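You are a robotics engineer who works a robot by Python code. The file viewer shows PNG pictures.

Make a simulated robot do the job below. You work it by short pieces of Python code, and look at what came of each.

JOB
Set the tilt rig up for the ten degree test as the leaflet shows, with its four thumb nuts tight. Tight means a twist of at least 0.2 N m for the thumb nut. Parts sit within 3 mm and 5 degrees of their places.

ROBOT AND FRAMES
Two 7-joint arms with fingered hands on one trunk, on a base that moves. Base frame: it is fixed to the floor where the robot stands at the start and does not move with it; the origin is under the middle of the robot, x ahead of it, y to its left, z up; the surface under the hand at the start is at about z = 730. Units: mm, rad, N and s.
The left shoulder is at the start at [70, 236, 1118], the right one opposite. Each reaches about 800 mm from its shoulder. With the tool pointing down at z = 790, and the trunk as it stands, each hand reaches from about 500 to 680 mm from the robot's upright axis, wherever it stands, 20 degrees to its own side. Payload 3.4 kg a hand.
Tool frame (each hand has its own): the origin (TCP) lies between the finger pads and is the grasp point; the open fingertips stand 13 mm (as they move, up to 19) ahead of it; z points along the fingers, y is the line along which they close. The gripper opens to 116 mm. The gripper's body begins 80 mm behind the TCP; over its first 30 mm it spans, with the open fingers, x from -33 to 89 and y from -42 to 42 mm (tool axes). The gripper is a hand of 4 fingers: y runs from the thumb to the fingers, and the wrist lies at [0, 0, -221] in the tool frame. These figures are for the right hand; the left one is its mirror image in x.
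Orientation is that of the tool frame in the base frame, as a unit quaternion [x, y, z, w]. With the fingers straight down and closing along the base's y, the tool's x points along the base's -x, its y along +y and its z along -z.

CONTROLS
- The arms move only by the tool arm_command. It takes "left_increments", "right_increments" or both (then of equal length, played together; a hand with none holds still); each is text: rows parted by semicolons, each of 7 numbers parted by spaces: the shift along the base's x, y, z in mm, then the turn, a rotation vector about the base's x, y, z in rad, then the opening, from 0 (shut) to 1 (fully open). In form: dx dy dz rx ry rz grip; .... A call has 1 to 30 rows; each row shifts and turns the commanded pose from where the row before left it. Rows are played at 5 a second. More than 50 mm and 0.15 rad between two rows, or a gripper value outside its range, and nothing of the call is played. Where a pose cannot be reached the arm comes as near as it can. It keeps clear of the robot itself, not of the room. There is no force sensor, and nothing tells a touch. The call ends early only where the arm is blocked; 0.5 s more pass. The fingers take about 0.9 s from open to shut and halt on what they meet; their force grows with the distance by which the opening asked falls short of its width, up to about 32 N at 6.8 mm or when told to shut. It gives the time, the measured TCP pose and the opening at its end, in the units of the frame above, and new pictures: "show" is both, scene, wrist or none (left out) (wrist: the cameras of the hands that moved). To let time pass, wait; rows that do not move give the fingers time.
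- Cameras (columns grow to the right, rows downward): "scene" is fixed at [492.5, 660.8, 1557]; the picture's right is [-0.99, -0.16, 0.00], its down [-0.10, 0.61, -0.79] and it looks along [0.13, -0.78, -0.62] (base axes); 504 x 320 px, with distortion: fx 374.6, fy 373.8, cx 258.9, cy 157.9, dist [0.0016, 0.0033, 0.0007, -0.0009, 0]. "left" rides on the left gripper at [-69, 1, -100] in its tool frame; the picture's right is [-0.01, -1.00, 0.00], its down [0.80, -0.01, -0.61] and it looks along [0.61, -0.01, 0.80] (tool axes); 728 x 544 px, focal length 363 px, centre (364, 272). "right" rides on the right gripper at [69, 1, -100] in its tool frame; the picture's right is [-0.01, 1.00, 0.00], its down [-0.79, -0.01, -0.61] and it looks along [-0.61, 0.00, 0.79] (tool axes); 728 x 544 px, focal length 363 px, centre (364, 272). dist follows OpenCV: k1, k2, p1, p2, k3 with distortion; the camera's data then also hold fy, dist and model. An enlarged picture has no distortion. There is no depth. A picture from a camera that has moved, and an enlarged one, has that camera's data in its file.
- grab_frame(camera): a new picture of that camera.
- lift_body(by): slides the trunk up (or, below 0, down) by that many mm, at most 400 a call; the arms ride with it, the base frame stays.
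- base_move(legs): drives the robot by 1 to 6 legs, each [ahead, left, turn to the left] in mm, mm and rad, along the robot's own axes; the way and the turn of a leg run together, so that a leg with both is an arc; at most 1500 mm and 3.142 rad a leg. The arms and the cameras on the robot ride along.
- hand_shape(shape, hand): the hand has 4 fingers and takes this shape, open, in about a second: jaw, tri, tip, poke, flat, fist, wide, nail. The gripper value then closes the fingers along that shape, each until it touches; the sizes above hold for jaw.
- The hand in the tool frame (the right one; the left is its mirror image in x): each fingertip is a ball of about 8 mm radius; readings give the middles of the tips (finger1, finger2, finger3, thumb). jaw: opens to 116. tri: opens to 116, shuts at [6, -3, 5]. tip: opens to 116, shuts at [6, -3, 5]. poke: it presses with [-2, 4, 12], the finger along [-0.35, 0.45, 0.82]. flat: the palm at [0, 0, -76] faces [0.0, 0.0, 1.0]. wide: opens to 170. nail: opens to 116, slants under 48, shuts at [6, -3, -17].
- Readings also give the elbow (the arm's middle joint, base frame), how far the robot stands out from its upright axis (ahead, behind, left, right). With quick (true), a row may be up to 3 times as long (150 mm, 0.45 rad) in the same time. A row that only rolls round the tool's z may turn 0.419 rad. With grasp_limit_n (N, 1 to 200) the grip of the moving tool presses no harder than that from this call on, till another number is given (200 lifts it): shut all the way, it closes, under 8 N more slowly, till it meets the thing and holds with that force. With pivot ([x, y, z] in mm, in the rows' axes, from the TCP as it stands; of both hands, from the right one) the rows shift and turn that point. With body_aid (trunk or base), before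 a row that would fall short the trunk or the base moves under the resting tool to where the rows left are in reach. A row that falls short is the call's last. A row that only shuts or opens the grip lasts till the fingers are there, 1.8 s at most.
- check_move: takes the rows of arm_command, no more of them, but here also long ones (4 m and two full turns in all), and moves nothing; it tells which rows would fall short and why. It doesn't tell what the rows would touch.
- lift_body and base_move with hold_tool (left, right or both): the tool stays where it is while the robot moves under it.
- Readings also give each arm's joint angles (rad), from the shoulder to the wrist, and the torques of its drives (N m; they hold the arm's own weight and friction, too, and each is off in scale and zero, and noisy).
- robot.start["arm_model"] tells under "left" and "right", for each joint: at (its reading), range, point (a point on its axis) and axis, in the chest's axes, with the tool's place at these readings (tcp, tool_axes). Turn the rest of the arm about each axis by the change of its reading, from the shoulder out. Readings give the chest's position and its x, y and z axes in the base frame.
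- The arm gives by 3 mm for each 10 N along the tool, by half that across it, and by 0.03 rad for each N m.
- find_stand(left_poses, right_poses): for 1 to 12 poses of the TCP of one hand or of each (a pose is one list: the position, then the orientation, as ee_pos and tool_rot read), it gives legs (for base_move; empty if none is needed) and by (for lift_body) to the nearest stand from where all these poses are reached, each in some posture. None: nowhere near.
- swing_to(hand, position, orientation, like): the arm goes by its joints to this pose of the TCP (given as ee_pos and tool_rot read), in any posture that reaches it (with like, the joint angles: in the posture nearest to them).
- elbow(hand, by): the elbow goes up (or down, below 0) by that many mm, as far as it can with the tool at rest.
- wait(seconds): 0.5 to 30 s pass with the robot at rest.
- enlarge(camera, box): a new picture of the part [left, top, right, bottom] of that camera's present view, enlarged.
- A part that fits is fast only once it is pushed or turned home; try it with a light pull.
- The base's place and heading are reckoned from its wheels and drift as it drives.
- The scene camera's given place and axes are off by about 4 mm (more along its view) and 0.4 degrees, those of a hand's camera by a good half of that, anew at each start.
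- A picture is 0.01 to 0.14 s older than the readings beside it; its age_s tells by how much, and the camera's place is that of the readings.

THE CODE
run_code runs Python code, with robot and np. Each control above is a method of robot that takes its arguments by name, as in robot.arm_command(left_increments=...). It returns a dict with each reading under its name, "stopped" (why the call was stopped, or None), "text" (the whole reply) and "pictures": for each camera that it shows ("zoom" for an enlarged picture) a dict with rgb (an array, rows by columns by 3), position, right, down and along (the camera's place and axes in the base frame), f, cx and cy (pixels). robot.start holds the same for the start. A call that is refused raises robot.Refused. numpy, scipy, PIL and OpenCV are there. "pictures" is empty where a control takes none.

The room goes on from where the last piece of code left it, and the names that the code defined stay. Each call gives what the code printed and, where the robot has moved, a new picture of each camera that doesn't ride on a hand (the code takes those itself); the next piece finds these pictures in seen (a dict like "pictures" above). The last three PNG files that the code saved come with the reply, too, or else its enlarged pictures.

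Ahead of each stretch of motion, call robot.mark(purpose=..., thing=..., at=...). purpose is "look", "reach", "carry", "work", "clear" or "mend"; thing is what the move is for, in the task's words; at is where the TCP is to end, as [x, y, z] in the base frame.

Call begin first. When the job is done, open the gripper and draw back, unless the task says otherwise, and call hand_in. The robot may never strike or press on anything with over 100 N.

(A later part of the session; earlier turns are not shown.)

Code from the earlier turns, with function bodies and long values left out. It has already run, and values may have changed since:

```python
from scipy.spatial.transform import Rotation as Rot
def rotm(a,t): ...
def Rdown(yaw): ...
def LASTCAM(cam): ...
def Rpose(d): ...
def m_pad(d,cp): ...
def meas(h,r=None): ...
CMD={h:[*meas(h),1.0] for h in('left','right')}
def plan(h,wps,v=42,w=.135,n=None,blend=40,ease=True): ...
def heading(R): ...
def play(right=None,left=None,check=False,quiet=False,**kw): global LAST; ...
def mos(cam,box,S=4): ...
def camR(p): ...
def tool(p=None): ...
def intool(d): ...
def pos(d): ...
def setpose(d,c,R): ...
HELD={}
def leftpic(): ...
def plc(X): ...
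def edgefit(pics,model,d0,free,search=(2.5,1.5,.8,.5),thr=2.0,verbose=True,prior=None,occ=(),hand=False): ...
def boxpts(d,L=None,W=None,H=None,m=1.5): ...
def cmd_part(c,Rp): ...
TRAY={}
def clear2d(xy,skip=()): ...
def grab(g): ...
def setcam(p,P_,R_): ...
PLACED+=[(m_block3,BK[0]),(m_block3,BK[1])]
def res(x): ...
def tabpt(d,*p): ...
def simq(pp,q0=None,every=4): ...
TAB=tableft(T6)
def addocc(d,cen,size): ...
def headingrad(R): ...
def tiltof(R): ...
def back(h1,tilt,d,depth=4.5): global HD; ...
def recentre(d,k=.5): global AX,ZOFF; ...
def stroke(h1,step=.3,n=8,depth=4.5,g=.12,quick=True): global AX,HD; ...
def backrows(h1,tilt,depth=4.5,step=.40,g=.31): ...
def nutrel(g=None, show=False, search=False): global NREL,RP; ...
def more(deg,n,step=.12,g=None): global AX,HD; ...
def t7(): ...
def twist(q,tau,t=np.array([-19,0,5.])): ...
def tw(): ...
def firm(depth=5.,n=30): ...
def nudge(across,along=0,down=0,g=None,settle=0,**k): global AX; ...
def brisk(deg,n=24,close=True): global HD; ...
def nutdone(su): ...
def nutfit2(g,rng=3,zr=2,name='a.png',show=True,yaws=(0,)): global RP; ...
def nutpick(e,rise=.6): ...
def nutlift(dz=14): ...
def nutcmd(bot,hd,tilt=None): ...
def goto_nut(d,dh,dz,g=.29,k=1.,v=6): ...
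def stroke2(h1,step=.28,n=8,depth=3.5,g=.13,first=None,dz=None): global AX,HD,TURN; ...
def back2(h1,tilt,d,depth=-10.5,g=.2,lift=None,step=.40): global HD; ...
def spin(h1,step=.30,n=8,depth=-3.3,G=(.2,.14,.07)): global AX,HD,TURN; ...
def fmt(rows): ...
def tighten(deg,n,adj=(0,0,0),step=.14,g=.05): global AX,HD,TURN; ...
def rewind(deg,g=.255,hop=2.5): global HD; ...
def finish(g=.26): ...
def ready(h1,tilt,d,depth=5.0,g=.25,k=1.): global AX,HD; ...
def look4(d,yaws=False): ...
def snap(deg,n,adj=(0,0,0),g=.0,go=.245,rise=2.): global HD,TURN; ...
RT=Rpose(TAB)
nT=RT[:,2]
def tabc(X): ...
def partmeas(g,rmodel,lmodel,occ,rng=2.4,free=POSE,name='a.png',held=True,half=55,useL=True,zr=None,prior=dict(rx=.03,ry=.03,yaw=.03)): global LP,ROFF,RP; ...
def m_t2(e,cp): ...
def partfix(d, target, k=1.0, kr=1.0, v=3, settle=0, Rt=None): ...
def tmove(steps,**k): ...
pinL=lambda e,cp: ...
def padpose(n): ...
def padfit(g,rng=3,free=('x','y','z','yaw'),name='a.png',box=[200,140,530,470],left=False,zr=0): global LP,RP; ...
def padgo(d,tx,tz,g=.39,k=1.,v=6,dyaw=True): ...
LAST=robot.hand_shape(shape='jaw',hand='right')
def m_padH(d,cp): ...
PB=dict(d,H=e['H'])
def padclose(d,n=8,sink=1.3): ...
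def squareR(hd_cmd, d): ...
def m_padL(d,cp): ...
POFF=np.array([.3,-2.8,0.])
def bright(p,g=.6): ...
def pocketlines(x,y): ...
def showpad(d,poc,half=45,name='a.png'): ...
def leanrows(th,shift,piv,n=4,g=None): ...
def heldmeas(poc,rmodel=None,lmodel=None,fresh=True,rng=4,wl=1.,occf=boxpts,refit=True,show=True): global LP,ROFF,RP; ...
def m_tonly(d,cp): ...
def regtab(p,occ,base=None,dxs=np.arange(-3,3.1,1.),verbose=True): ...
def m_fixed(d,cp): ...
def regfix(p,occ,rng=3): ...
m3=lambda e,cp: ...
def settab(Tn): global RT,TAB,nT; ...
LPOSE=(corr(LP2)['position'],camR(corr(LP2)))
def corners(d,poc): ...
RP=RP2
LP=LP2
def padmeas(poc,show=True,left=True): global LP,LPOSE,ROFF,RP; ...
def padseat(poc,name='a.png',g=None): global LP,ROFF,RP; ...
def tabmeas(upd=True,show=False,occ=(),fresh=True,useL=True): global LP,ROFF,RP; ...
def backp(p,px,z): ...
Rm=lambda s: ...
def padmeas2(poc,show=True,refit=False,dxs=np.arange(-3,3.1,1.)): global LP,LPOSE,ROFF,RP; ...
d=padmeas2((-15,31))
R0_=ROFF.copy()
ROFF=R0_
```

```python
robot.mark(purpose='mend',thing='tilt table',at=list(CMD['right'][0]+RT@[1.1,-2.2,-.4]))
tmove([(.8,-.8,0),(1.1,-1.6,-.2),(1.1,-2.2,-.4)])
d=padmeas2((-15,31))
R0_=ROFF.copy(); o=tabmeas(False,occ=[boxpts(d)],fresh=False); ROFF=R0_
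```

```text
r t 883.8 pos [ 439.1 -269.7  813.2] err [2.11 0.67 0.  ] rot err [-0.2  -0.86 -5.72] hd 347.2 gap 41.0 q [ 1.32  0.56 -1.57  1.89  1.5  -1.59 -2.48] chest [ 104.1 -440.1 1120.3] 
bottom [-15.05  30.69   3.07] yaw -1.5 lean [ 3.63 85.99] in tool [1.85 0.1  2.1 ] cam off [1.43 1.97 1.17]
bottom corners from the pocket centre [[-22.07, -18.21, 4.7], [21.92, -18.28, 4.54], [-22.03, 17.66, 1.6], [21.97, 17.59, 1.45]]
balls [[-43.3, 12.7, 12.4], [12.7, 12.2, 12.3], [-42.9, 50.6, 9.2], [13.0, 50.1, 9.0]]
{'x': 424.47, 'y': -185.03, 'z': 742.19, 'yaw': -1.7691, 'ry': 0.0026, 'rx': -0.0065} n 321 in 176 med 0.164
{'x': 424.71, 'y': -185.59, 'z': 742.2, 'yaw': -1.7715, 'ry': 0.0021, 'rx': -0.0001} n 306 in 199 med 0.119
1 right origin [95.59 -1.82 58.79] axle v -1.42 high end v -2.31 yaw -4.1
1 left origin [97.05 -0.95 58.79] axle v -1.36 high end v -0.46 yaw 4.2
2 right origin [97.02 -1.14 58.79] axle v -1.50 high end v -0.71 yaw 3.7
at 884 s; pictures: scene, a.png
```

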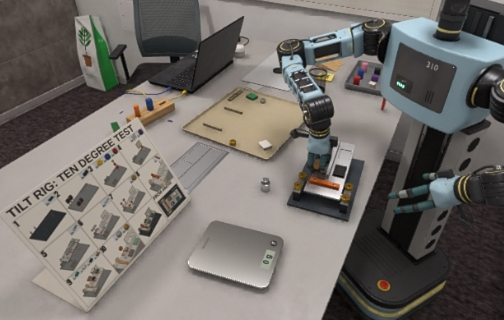

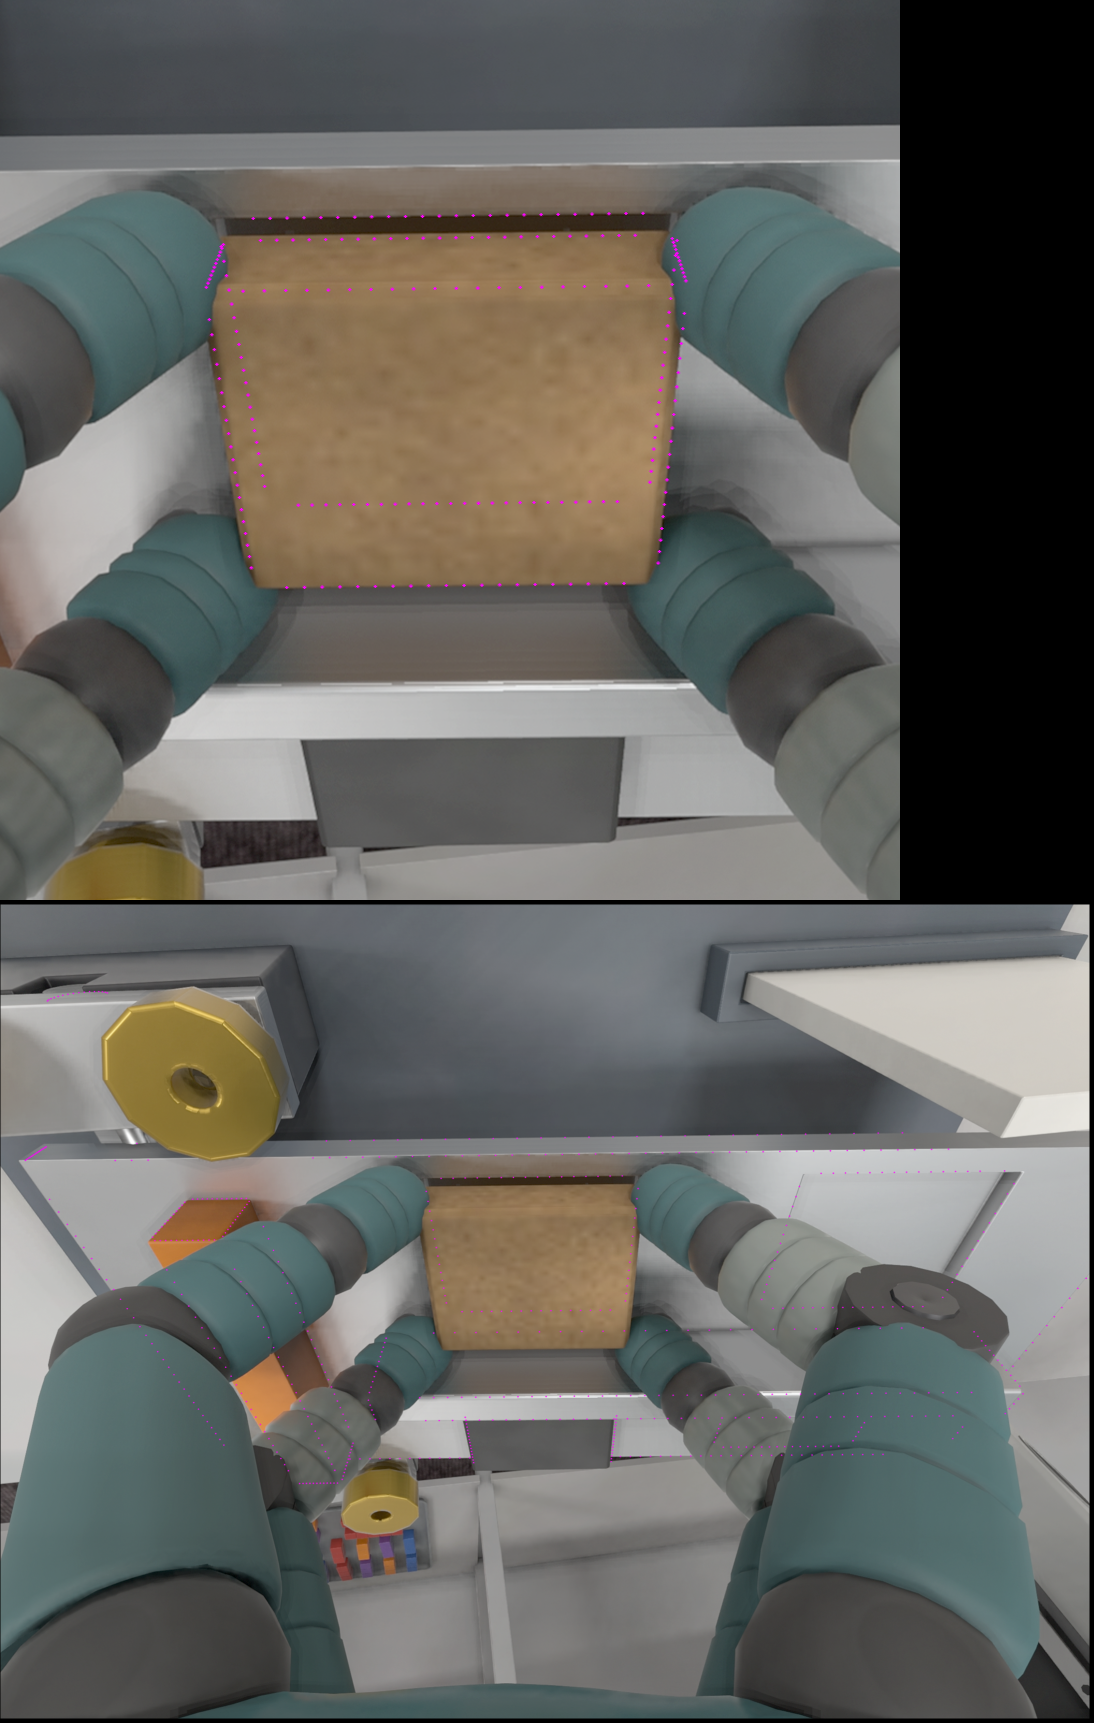

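```python
settab(o[-1]); ROFF=np.array([-1.5,2,1.])
robot.mark(purpose='clear',thing='cork pad',at=list(CMD['right'][0]+RT@[0,3,1]))
tmove([(0,.6,-.9,.33),(0,1.2,-.9,.39),(0,2.0,-.2,.46),(0,3.2,1.,.50)])
def padseat2(poc,g=None):
    global RP,LP,ROFF
    RP=mos('right',[0,0,728,544],3); LP=leftpic(); RP.pop('dv',None)
    g=g or setpose(HELD['d'],tabpt(TAB,poc[0],poc[1],7.9),RT); oc=[boxpts(g)]
    dv=regtab(RP,oc,verbose=False); ROFF=dv[:3].copy(); setcam(LP,*LPOSE)
    d=edgefit([RP],m_pad,g,['x','y','yaw'],thr=1,search=(1.2,.8,.5,.4),hand=True,verbose=True)
    e=Rot.from_matrix(RT.T@Rpose(d)).as_euler('ZYX'); zn=RT.T@Rpose(d)[:,2]
    print('top',tabc(pos(d)),'yaw %.1f'%(((e[0]+np.pi/4)%(np.pi/2)-np.pi/4)*1e3),'cam off',ROFF); showpad(d,poc); return d
d=padseat2((-15,31))
```

```text
r t 885.3 pos [ 440.7 -269.9  814.2] err [0.54 0.93 0.02] rot err [-0.2  -0.86 -5.72] hd 347.2 gap 58.5 q [ 1.32  0.57 -1.57  1.88  1.5  -1.59 -2.49] chest [ 103.5 -440.2 1120.2] 
{'x': 438.76, 'y': -270.69, 'yaw': -1.7632} n 79 in 60 med 0.064
top [-15.23  31.92   7.94] yaw 4.3 cam off [-1.36  1.02  0.25]
at 885 s; pictures: scene, a.png
```

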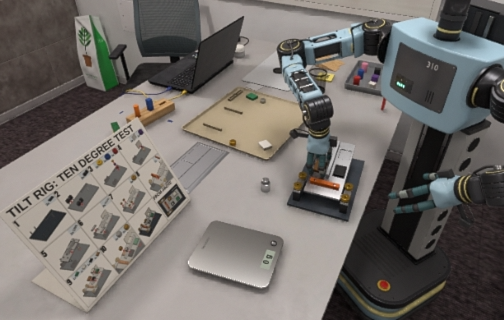

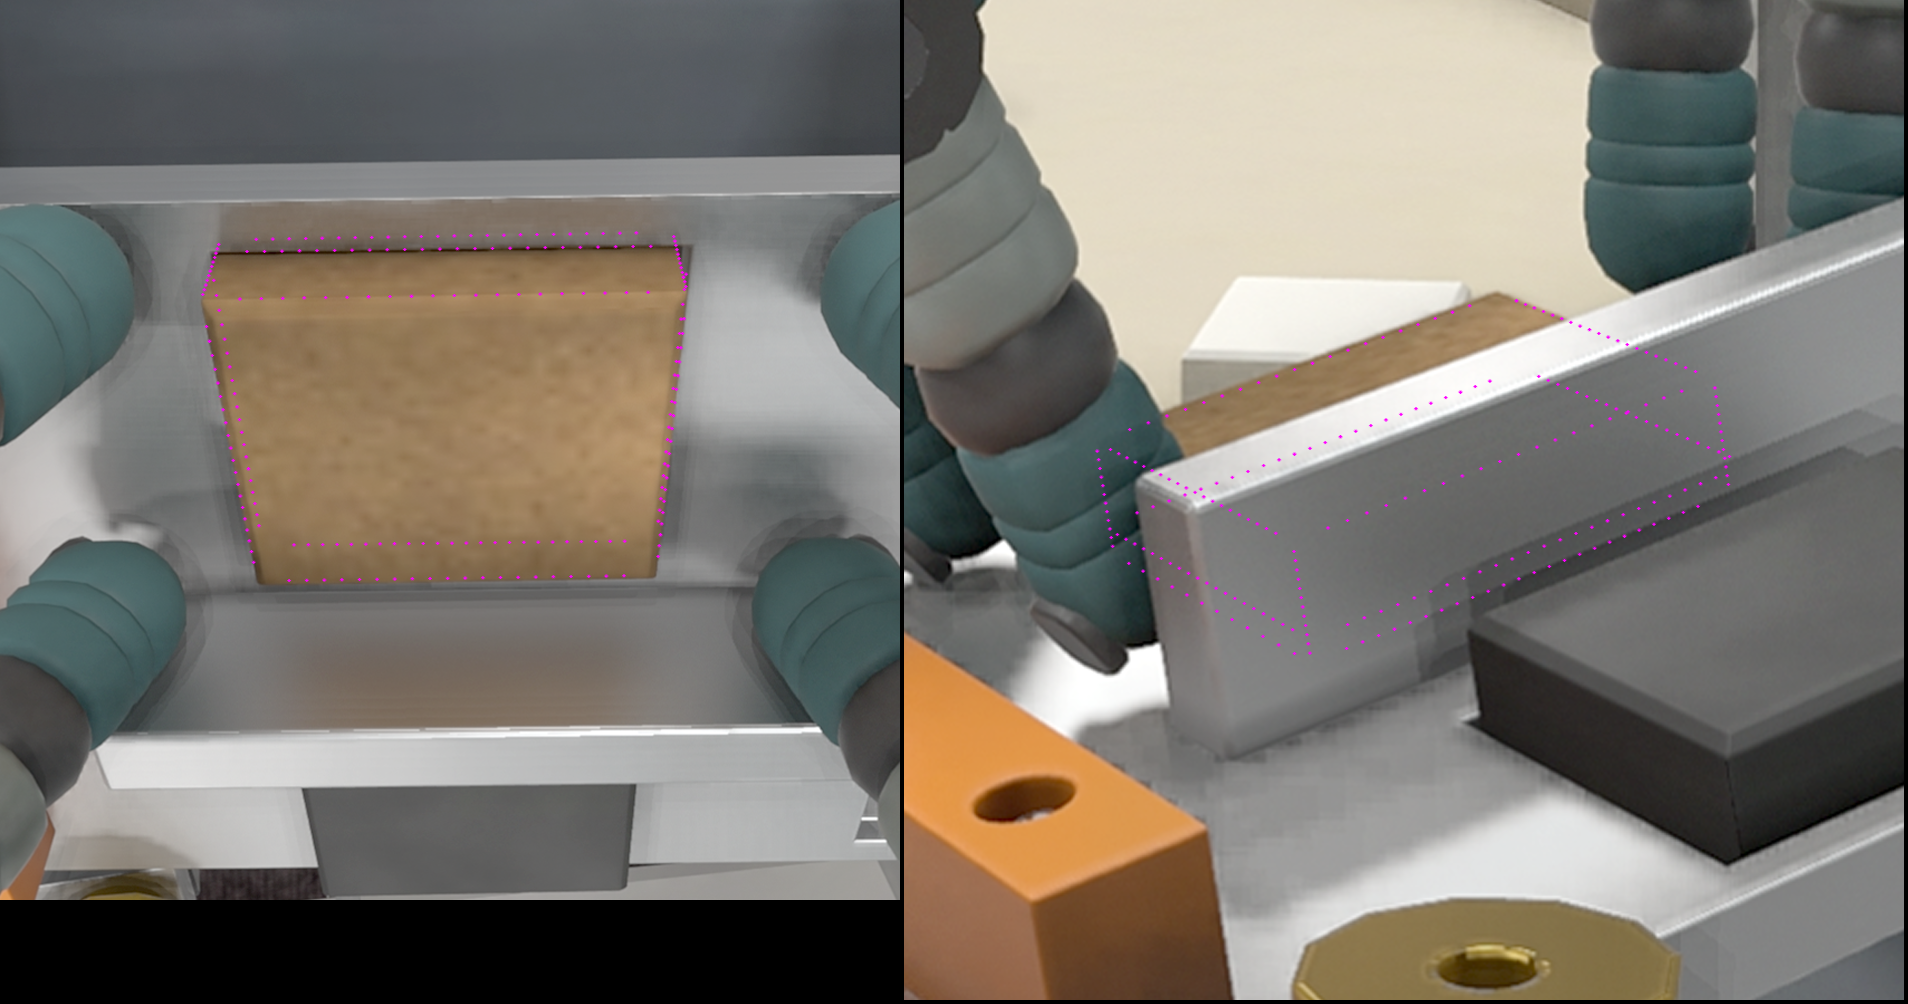

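```python
CRK=setpose(HELD['d'],tabpt(TAB,-15.2,31.6,7.9),RT); PLACED.append((m_pad,CRK)); addocc(CRK,(0,0,-4.4),(44,36,11)); TRAY.pop('cork')
pw=padpose('white'); print(np.degrees(pw['yaw']))
hd=(pw['yaw']+np.pi/2)%np.pi+np.pi; Rw=Rdown(hd); print(np.degrees(hd))
for s in (1,-1):
    for t in (1,-1): print(s,t,clear2d(tabpt(pw,s*36,t*19,0),skip=('white',)))
c0,R0,g0=CMD['right']; hov=pos(pw)+Rw@[-1.9,-.3,0]+[0,-2,23]
Rm=lambda s:Rot.from_rotvec(Rot.from_matrix(Rw@R0.T).as_rotvec()*s).as_matrix()@R0
wps=[(c0+RT@[0,3,16],R0,.5),(c0+RT@[0,6,46],Rm(.02),.5),(np.array([565,-350,866.]),Rm(.5),.5),(hov+[0,0,45],Rm(.96),.47),(hov,Rw,.46)]
pp=plan('right',wps,blend=30,w=.145); ok=play(pp,check=True)
for p_,R_,g_ in pp: print(plc(p_).round(0),'%.0f'%heading(R_),end=' ')
```

```text
130.13546565879508
220.13546565879508
1 1 (np.float64(9.779729681472546), 'wall')
1 -1 (np.float64(28.45607621138734), 'wall')
-1 1 (np.float64(72.48361381988579), 'wall')
-1 -1 (np.float64(72.16111143873142), 'wall')
18 rows: every row is in reach
right 
[77. 35. 90.] 347 [ 77.  46. 115.] 341 [ 84.  64. 118.] 333 [ 92.  81. 119.] 325 [101.  99. 120.] 317 [109. 117. 121.] 309 [117. 135. 122.] 300 [125. 152. 122.] 292 [134. 169. 120.] 284 [144. 184. 116.] 276 [154. 198. 109.] 267 [165. 211. 101.] 259 [175. 225.  94.] 251 [186. 239.  86.] 243 [196. 252.  78.] 234 [206. 264.  63.] 226 [208. 268.  39.] 222 [208. 268.  25.] 220
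at 885 s; pictures: scene
```

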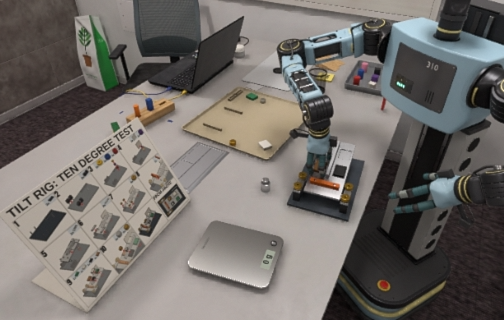

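```python
pp=[[p_,R_,g_ if g_>.499 else .42+(g_-.46)*2] for p_,R_,g_ in pp]
robot.mark(purpose='reach',thing='white pad',at=list(hov)); play(pp)
g=dict(PB,x=pw['x'],y=pw['y'],yaw=pw['yaw'],z=744.3)
dw=padfit(g,rng=4,zr=1.6,box=[150,100,600,480])
```

```text
r t 889.6 pos [ 645.9 -445.7  768.6] err [ 0.51 -2.64  1.  ] rot err [-2.56  1.19 -4.49] hd 219.9 gap 47.5 q [ 1.23  1.3  -1.58  1.89  1.37 -1.28 -0.95] chest [ 105.1 -442.9 1118.7] 
{'x': 644.41, 'y': -444.11, 'z': 744.74, 'yaw': 2.2754} n 79 in 77 med 0.025
in tool [ 0.02  2.84 24.02] yaw off 7.1 mrad [[19.3, 32.1, 4.6], [-18.7, 32.1, 3.6], [-19.0, -32.5, 4.6], [18.5, -31.9, 5.3]]
at 890 s; pictures: scene, a.png
```

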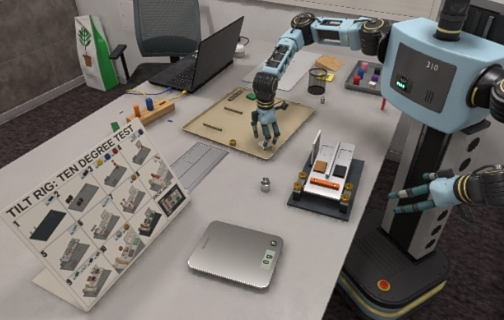

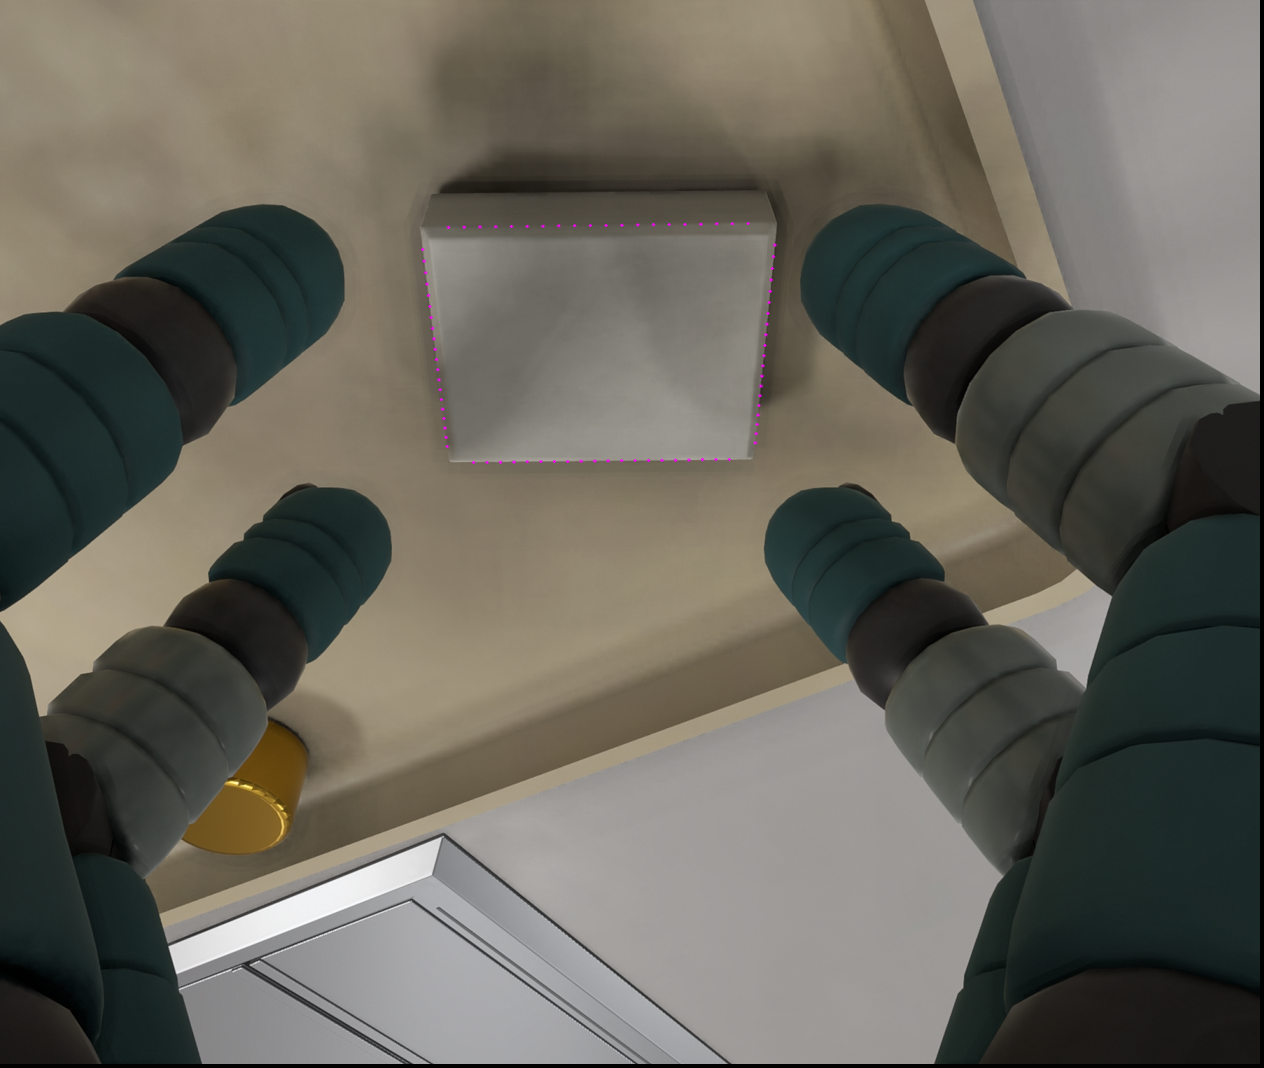

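```python
p_,R_=tool()
for px in [(925,0),(1015,255)]: print(R_.T@(backp(RP,np.array(px)/.7,745.3)-pos(dw)))
robot.mark(purpose='reach',thing='white pad',at=list(pos(dw)+[0,0,3]))
padgo(dw,2.0,12.,g=.45,k=.85)
dw=padfit(dw,rng=2.4,zr=1.6,box=[150,100,600,480])
```

```text
[43.17 35.04 -0.5 ]
[13.8  51.76 -0.56]
r t 890.6 pos [ 646.3 -440.8  755.6] err [ 1.02 -0.49  0.02] rot err [-3.26  3.06 -9.72] hd 220.0 gap 51.4 q [ 1.21  1.27 -1.59  1.86  1.36 -1.25 -0.95] chest [ 105.3 -442.8 1118.7] 
{'x': 644.21, 'y': -443.85, 'z': 746.19, 'yaw': 2.2712} n 80 in 80 med 0.016
in tool [ 3.2  -0.29 11.14] yaw off 3.3 mrad [[18.7, 35.2, 5.3], [-19.4, 34.1, 4.7], [-19.3, -34.1, 5.2], [19.7, -34.5, 4.4]]
at 891 s; pictures: scene, a.png
```

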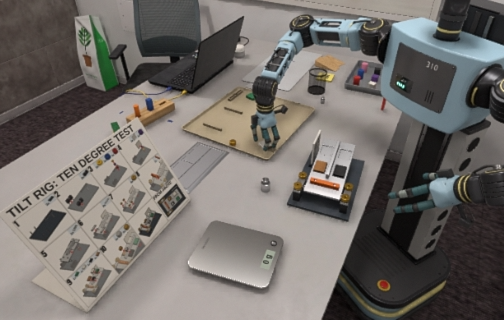

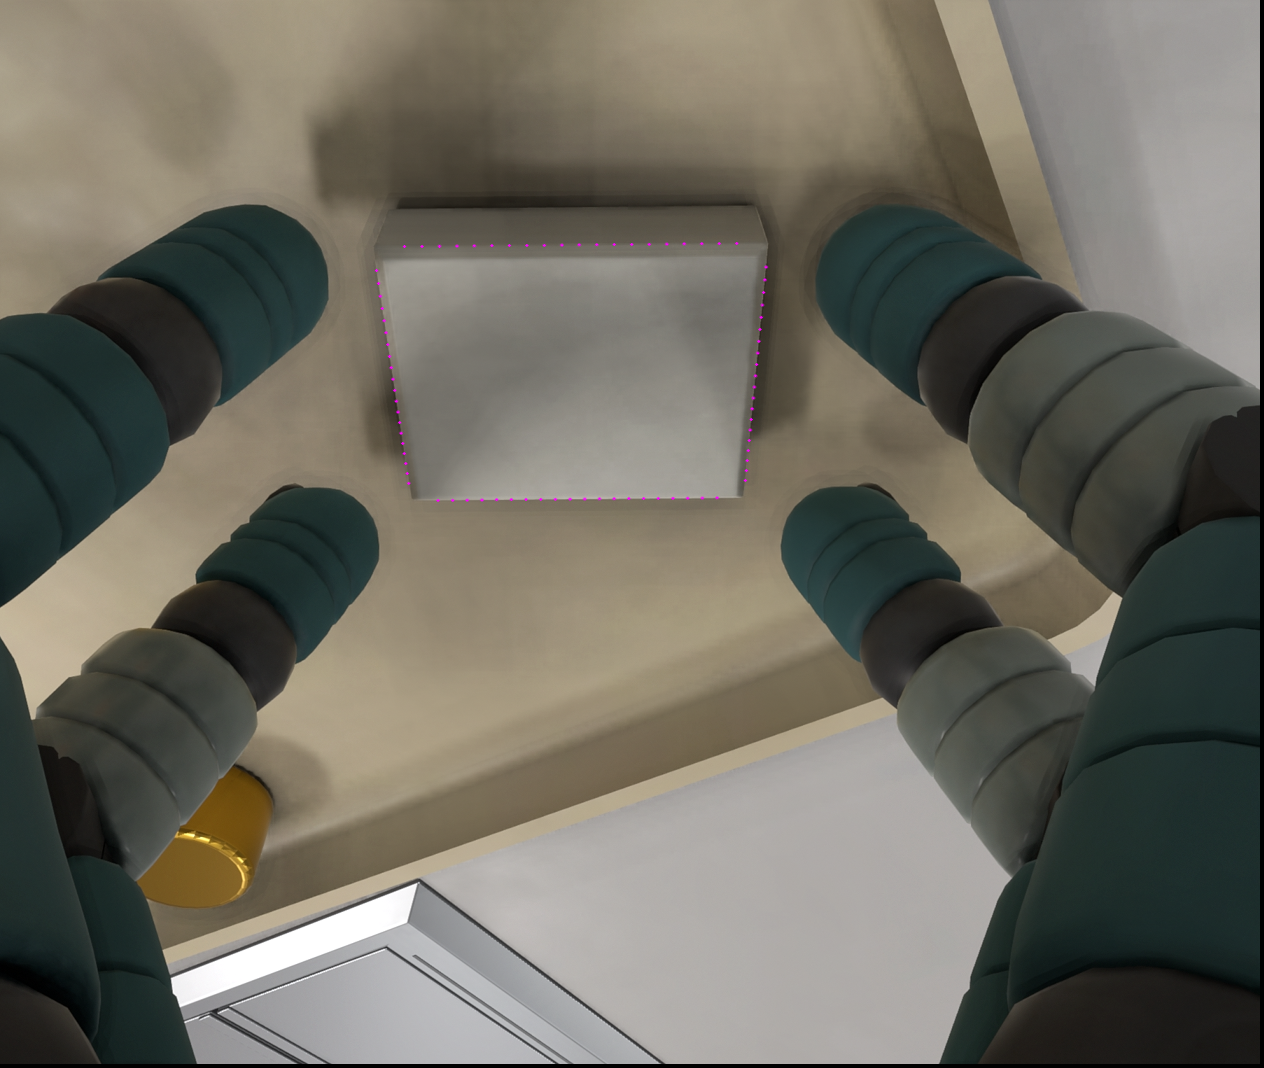

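```python
def padpick(d,tx=1.9,thing='',dest=None):
    c0,R0,g0=CMD['right']; e=intool(d)-[tx,.1,1.7]; p_,R_=tool(); dy=((d['yaw']-headingrad(R_)+np.pi/4)%(np.pi/2)-np.pi/4); R1=rotm([0,0,1],dy)@R0
    rows=[[c0+R0@np.array([e[0]*a,e[1]*a,e[2]+b_]),R1,g_] for a,b_,g_ in [(.8,-e[2]*.55,.44),(1,-2.2,.42),(1,-1.,.39),(1,-.4,.32),(1,0,.22)]]
    robot.mark(purpose='reach',thing=thing,at=list(rows[-1][0])); play(rows,grasp_limit_n=8); print(LAST['right_fingertips'])
    p_,R_=tool(); return padfit(setpose(d,p_+R_@[tx,.1,2.2],Rpose(d)),rng=1.6,zr=.8,box=[150,100,600,480])
dw=padpick(dw,1.8,'white pad')
```

```text
r t 892.6 pos [ 645.8 -441.6  746.3] err [ 1.33 -0.08  0.17] rot err [-5.84  4.23 -4.17] hd 220.5 gap 41.4 q [ 1.19  1.26 -1.6   1.84  1.35 -1.23 -0.96] chest [ 105.  -442.8 1118.7] 
[[18.2, 28.4, 4.3], [-19.2, 27.7, 4.2], [-18.6, -28.4, 3.7], [18.6, -28.1, 4.3]]
{'x': 643.08, 'y': -444.56, 'z': 745.39, 'yaw': 2.2717} n 38 in 37 med 0.012
in tool [2.55 1.44 1.75] yaw off -5.5 mrad [[18.2, 28.4, 4.3], [-19.2, 27.7, 4.2], [-18.6, -28.4, 3.7], [18.6, -28.1, 4.3]]
at 893 s; pictures: scene, a.png
```

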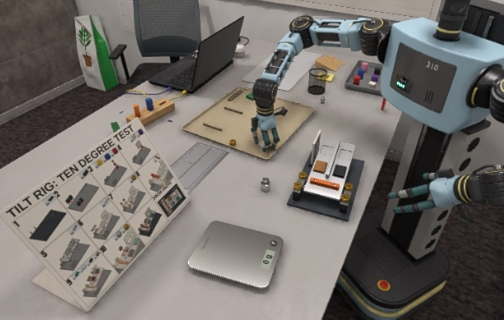

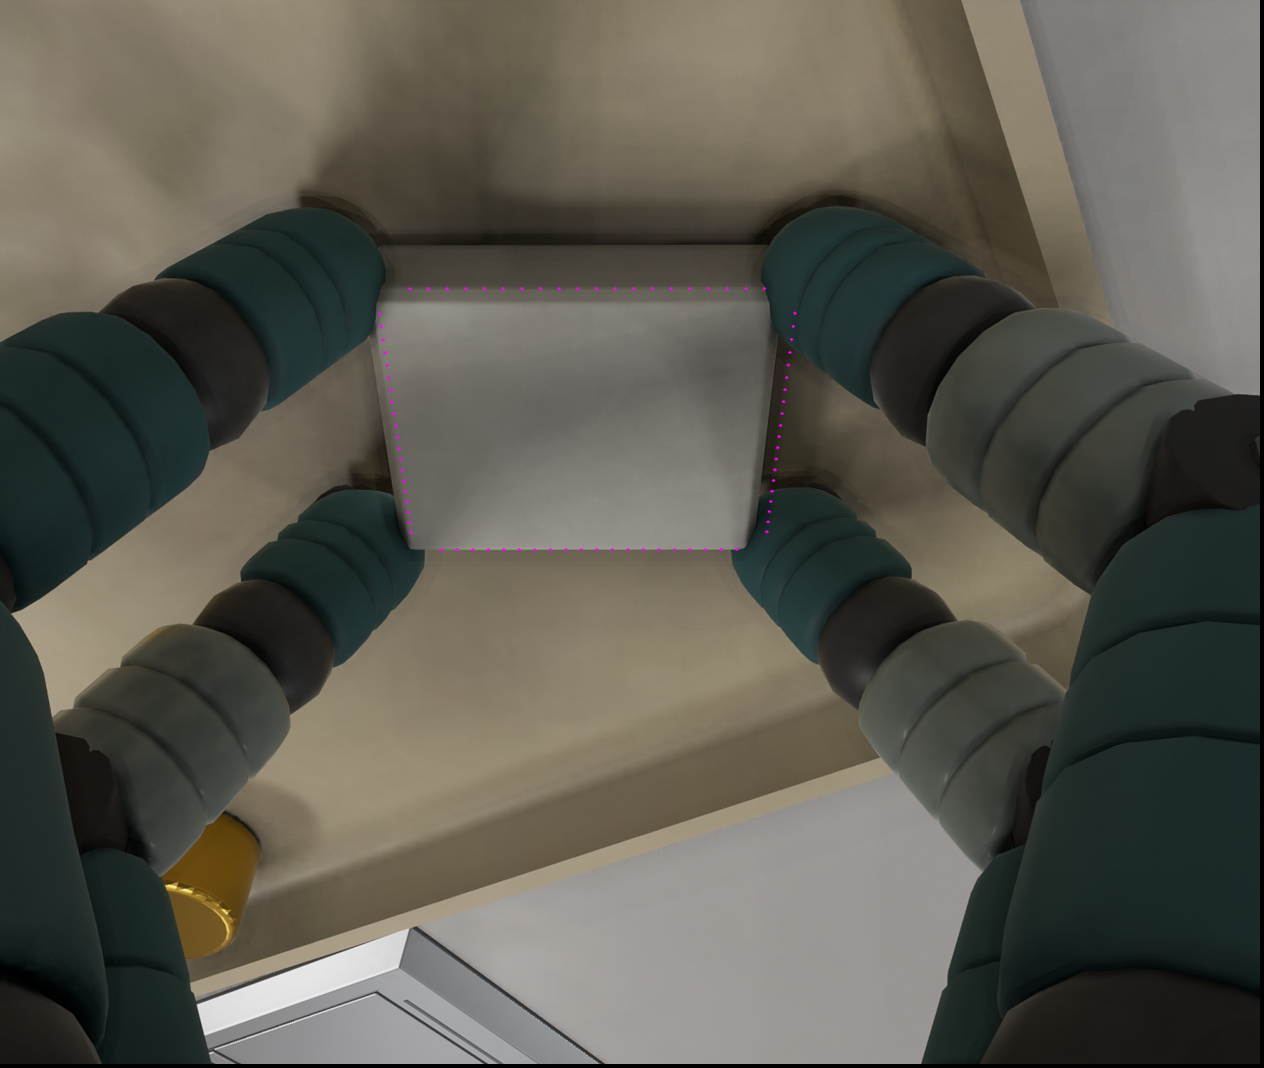

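```python
p_,R_=tool(); Rc=Rot.from_matrix(np.array([[-.004,1,0],[1,.004,0],[0,0,-1.]])).as_matrix()
print(R_.T@Rpose(dw))
Rc=R_.T@Rpose(dw); Rc=Rot.from_matrix(np.array([[Rc[0,0],Rc[0,1],0],[Rc[1,0],Rc[1,1],0],[0,0,-1.]])).as_matrix()
dw=setpose(dw,p_+R_@[2.4,.1,2.1],R_@Rc); grab(dw); HELD['Rc']=Rc
TH=.115
Rp=rotm(RT[:,0],-TH)@squareR(np.radians(348.5),dw)
c1,R1=cmd_part(tabpt(TAB,65-4.,35.2,8)+Rp[:,2]*dw['H']+POFF,Rp); c0,R0,g0=CMD['right']
Rm=lambda s:Rot.from_rotvec(Rot.from_matrix(R1@R0.T).as_rotvec()*s).as_matrix()@R0
wps=[(c0+[0,0,12],R0,g0),(c0+[-5,3,50],Rm(.08),g0),(np.array([560,-395,868.]),Rm(.6),g0),(c1+nT*42+RT@[0,4,0],Rm(1),g0),(c1+nT*15+RT@[0,.5,0],R1,g0),(c1,R1,g0)]
pp=plan('right',wps,blend=25,v=34,w=.145); ok=play(pp,check=True); simq(pp,every=4)
for p_,R_,g_ in pp: print(plc(p_).round(0),'%.0f'%heading(R_),end=' ')
print(PLACED[2][1])
```

```text
[[-0.01  1.    0.  ]
 [ 1.    0.01 -0.  ]
 [-0.    0.   -1.  ]]
22 rows: every row is in reach
right 
0 [ 644. -441.  761.] hd 222 [ 1.21  1.27 -1.59  1.87  1.36 -1.26 -0.99] 0.000
4 [ 614. -424.  820.] hd 253 [ 1.31  1.29 -1.53  1.98  1.49 -1.41 -1.46] 0.000
8 [ 576. -404.  854.] hd 284 [ 1.37  1.23 -1.49  2.04  1.58 -1.53 -1.89] 0.000
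12 [ 501. -385.  812.] hd 311 [ 1.29  1.11 -1.57  2.16  1.49 -1.48 -2.12] 0.000
16 [ 407. -370.  723.] hd 333 [ 1.12  0.85 -1.74  2.15  1.23 -1.35 -2.21] 0.000
20 [ 338. -364.  631.] hd 348 [ 0.96  0.58 -1.89  1.94  1.03 -1.24 -2.31] 0.000
21 [ 338. -365.  620.] hd 348 [ 0.94  0.57 -1.9   1.91  1.01 -1.21 -2.32] 0.000
[207. 266.  19.] 222 [205. 261.  44.] 229 [203. 253.  59.] 237 [199. 243.  69.] 245 [196. 233.  77.] 253 [193. 222.  86.] 260 [190. 212.  94.] 268 [187. 202. 103.] 276 [184. 191. 111.] 284 [181. 179. 117.] 292 [179. 162. 113.] 300 [180. 138.  91.] 306 [180. 114.  69.] 311 [181.  90.  47.] 317 [182.  67.  25.] 322 [183.  43.   3.] 328 [184.  19. -20.] 333 [185.  -4. -42.] 339 [186. -28. -64.] 344 [188. -46. -90.] 348 [ 192.  -49. -111.] 348 [ 193.  -50. -122.] 348 {'x': 456.6123853753128, 'y': -385.91646969897795, 'z': 839.9951543210443, 'yaw': 1.3669881236891244, 'L': 89.5, 'W': 5.956746058359005, 'H': 95.8, 'Hv': 80, 'rx': -0.007449762076472544, 'ry': 0.006849686206744976}
at 893 s; pictures: scene
```

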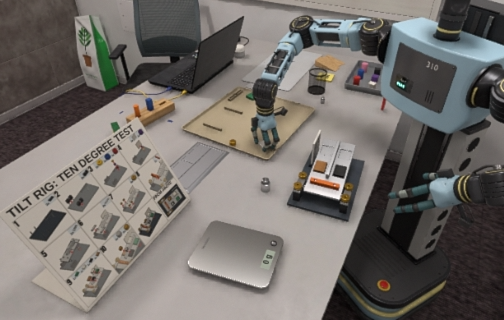

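```python
print(HELD); print(POFF,tabpt(TAB,61,35.2,8),Rp,c1); print(tool(),dw)
```

```text
{'d': {'L': 43.75, 'W': 35.6, 'H': 10.883428608967526, 'rx': np.float64(0.003917744639966747), 'ry': np.float64(0.0006030590170469363), 'x': np.float64(644.0578065566253), 'y': np.float64(-445.48162498169967), 'z': np.float64(745.0398967093572), 'yaw': np.float64(2.2716594328607167)}, 't': array([  60.07,    0.57, -221.57]), 'R': array([[-0.01,  1.  , -0.  ],
       [ 1.  ,  0.01,  0.  ],
       [ 0.  , -0.  , -1.  ]]), 'Rc': array([[-0.01,  1.  ,  0.  ],
       [ 1.  ,  0.01,  0.  ],
       [ 0.  ,  0.  , -1.  ]])}
[ 0.3 -2.8  0. ] [ 427.3  -344.98  819.44] [[-0.19  0.97  0.15]
 [-0.97 -0.21  0.14]
 [ 0.17 -0.11  0.98]] [ 337.66 -365.31  620.42]
(array([ 505.06, -562.28,  885.55]), array([[ 0.62, -0.64, -0.46],
       [ 0.51,  0.77, -0.39],
       [ 0.6 ,  0.  ,  0.8 ]])) {'L': 43.75, 'W': 35.6, 'H': 10.883428608967526, 'rx': np.float64(0.003917744639966747), 'ry': np.float64(0.0006030590170469363), 'x': np.float64(644.0578065566253), 'y': np.float64(-445.48162498169967), 'z': np.float64(745.0398967093572), 'yaw': np.float64(2.2716594328607167)}
at 893 s; pictures: none, as the robot has not moved
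```

```python
Rpad=Rc.copy(); Rt_=Rpose(dw)@Rpad.T; Rc=Rt_.T@camR(LASTCAM('right')); RC_SAVE=Rc.copy(); print(np.array2string(Rc,precision=4))
p_,R_=tool(); pm,Rm_=meas('right'); print(p_,pm,Rot.from_matrix(R_@Rm_.T).as_rotvec()*1e3,intool(dw))
grab(dw); HELD['Rc']=Rpad
Rp=rotm(RT[:,0],-TH)@squareR(np.radians(348.5),dw)
c1,R1=cmd_part(tabpt(TAB,65-4.,35.2,8)+Rp[:,2]*dw['H']+POFF,Rp); c0,R0,g0=CMD['right']
Rm=lambda s:Rot.from_rotvec(Rot.from_matrix(R1@R0.T).as_rotvec()*s).as_matrix()@R0
wps=[(c0+[0,0,12],R0,g0),(c0+[-5,3,50],Rm(.08),g0),(np.array([560,-395,870.]),Rm(.6),g0),(c1+nT*42+RT@[0,4,0],Rm(1),g0),(c1+nT*15+RT@[0,.5,0],R1,g0),(c1,R1,g0)]
pp=plan('right',wps,blend=25,v=34,w=.145); ok=play(pp,check=True); simq(pp,every=4)
for p_,R_,g_ in pp: print(plc(p_).round(0),'%.0f'%heading(R_),end=' ')
```

```text
[[-0.009  -0.7953 -0.6062]
 [ 1.     -0.0076 -0.0048]
 [-0.0008 -0.6062  0.7953]]
[ 645.95 -443.99  747.13] [ 645.8 -441.6  746.3] [ 2.84 -1.64 -0.41] [2.4 0.1 2.1]
19 rows: every row is in reach
right 
0 [ 644. -441.  761.] hd 222 [ 1.21  1.27 -1.59  1.87  1.36 -1.26 -0.99] 0.000
4 [ 613. -424.  821.] hd 253 [ 1.31  1.29 -1.53  1.98  1.49 -1.42 -1.46] 0.000
8 [ 575. -403.  856.] hd 285 [ 1.37  1.23 -1.49  2.05  1.58 -1.54 -1.9 ] 0.000
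12 [ 512. -374.  871.] hd 316 [ 1.4   1.08 -1.48  2.14  1.64 -1.61 -2.21] 0.000
16 [ 432. -341.  864.] hd 348 [ 1.38  0.83 -1.51  2.19  1.62 -1.64 -2.46] 0.000
18 [ 427. -345.  832.] hd 348 [ 1.33  0.83 -1.57  2.19  1.54 -1.58 -2.47] 0.000
[207. 266.  19.] 222 [205. 261.  44.] 229 [202. 253.  59.] 237 [199. 243.  69.] 245 [196. 232.  78.] 253 [193. 222.  87.] 261 [190. 211.  96.] 269 [187. 201. 105.] 277 [183. 191. 114.] 285 [180. 179. 121.] 293 [176. 164. 127.] 301 [172. 144. 129.] 308 [167. 123. 129.] 316 [163. 102. 130.] 324 [158.  81. 130.] 332 [153.  59. 131.] 340 [151.  38. 122.] 348 [154.  35. 101.] 348 [156.  34.  90.] 348
at 893 s; pictures: scene
```

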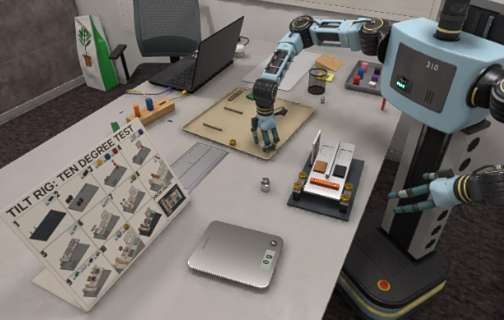

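```python
assert ok and np.linalg.norm(tabc(c1)-[61,35,20])<12
robot.mark(purpose='carry',thing='white pad',at=list(c1)); play(pp)
ROFF=np.array([-2.,1,1.]); d=padmeas2((65,31))
```

```text
r t 897.0 pos [ 427.  -346.1  832.8] err [-0.19 -0.78  0.38] rot err [ 0.79 -0.48 -4.36] hd 347.9 gap 41.2 q [ 1.33  0.83 -1.56  2.21  1.54 -1.59 -2.45] chest [ 103.9 -440.  1118.6] 
bottom [63.81 32.98 10.32] yaw 4.3 lean [ -3.66 117.19] in tool [2.4 0.1 2.1] cam off [-2.51  1.22  2.63]
bottom corners from the pocket centre [[-23.12, -15.99, 12.36], [20.88, -15.8, 12.5], [-23.26, 19.76, 8.14], [20.74, 19.95, 8.28]]
balls [[35.9, 14.2, 20.2], [91.9, 14.8, 20.3], [35.5, 52.0, 15.7], [91.5, 52.5, 15.9]]
at 897 s; pictures: scene, a.png
```

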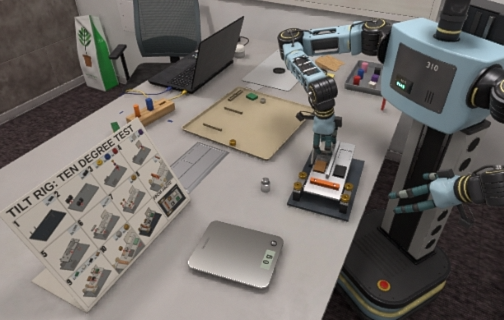

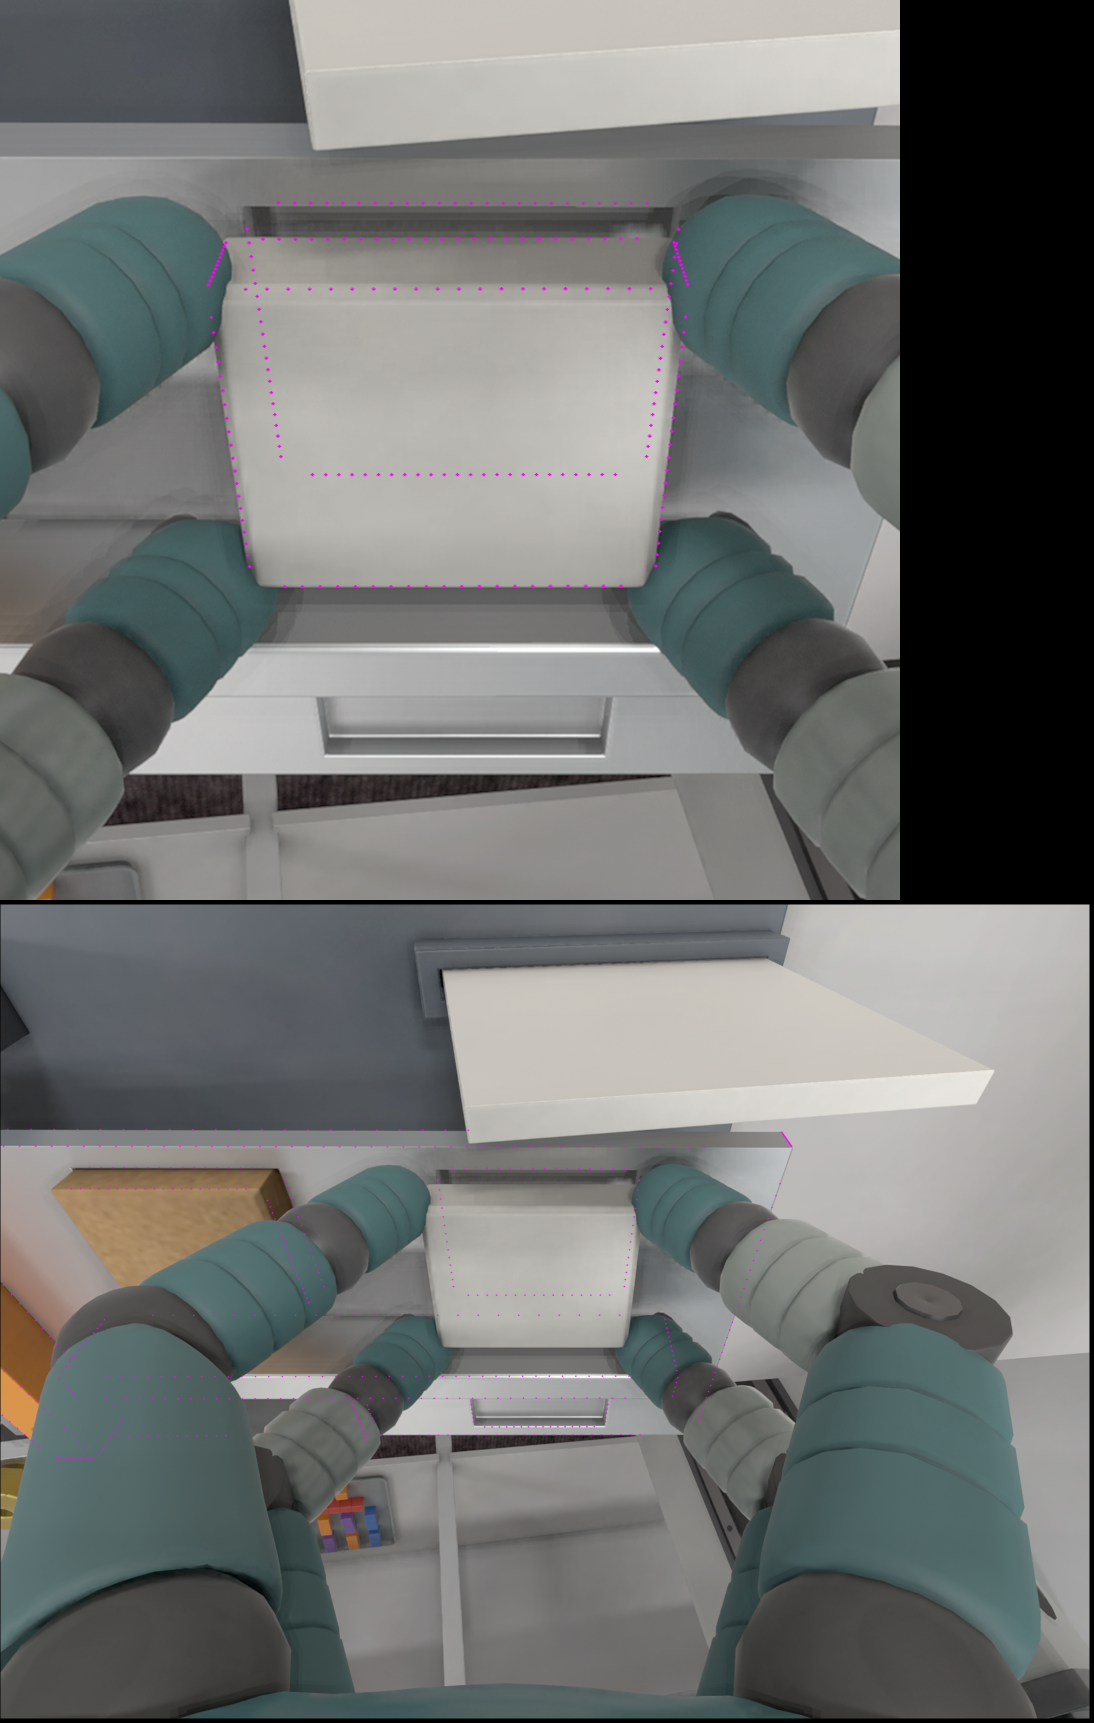

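```python
c0,R0,g0=CMD['right']; R1=rotm(nT,-.003)@R0
robot.mark(purpose='carry',thing='white pad',at=list(c0+RT@[1.2,-1.5,-6.6]))
play([[c0+RT@s,R1,g0] for s in ([.8,-.9,-2.4],[1.2,-1.4,-4.9],[1.2,-1.5,-6.4])])
d=padmeas2((65,31))
```

```text
r t 898.0 pos [ 425.1 -347.1  827.9] err [-0.17  0.16  1.58] rot err [ 0.89  0.02 -1.4 ] hd 347.9 gap 41.2 q [ 1.31  0.84 -1.57  2.21  1.52 -1.58 -2.45] chest [ 103.8 -440.  1118.7] 
bottom [65.   32.46  3.15] yaw 5.3 lean [ -0.69 120.41] in tool [2.4 0.1 2.1] cam off [-1.34  2.13  0.16]
bottom corners from the pocket centre [[-21.9, -16.53, 5.32], [22.1, -16.3, 5.32], [-22.09, 19.21, 0.99], [21.91, 19.44, 0.99]]
balls [[37.1, 13.7, 13.1], [93.1, 14.3, 13.1], [36.7, 51.4, 8.6], [92.7, 52.0, 8.5]]
at 898 s; pictures: scene, a.png
```

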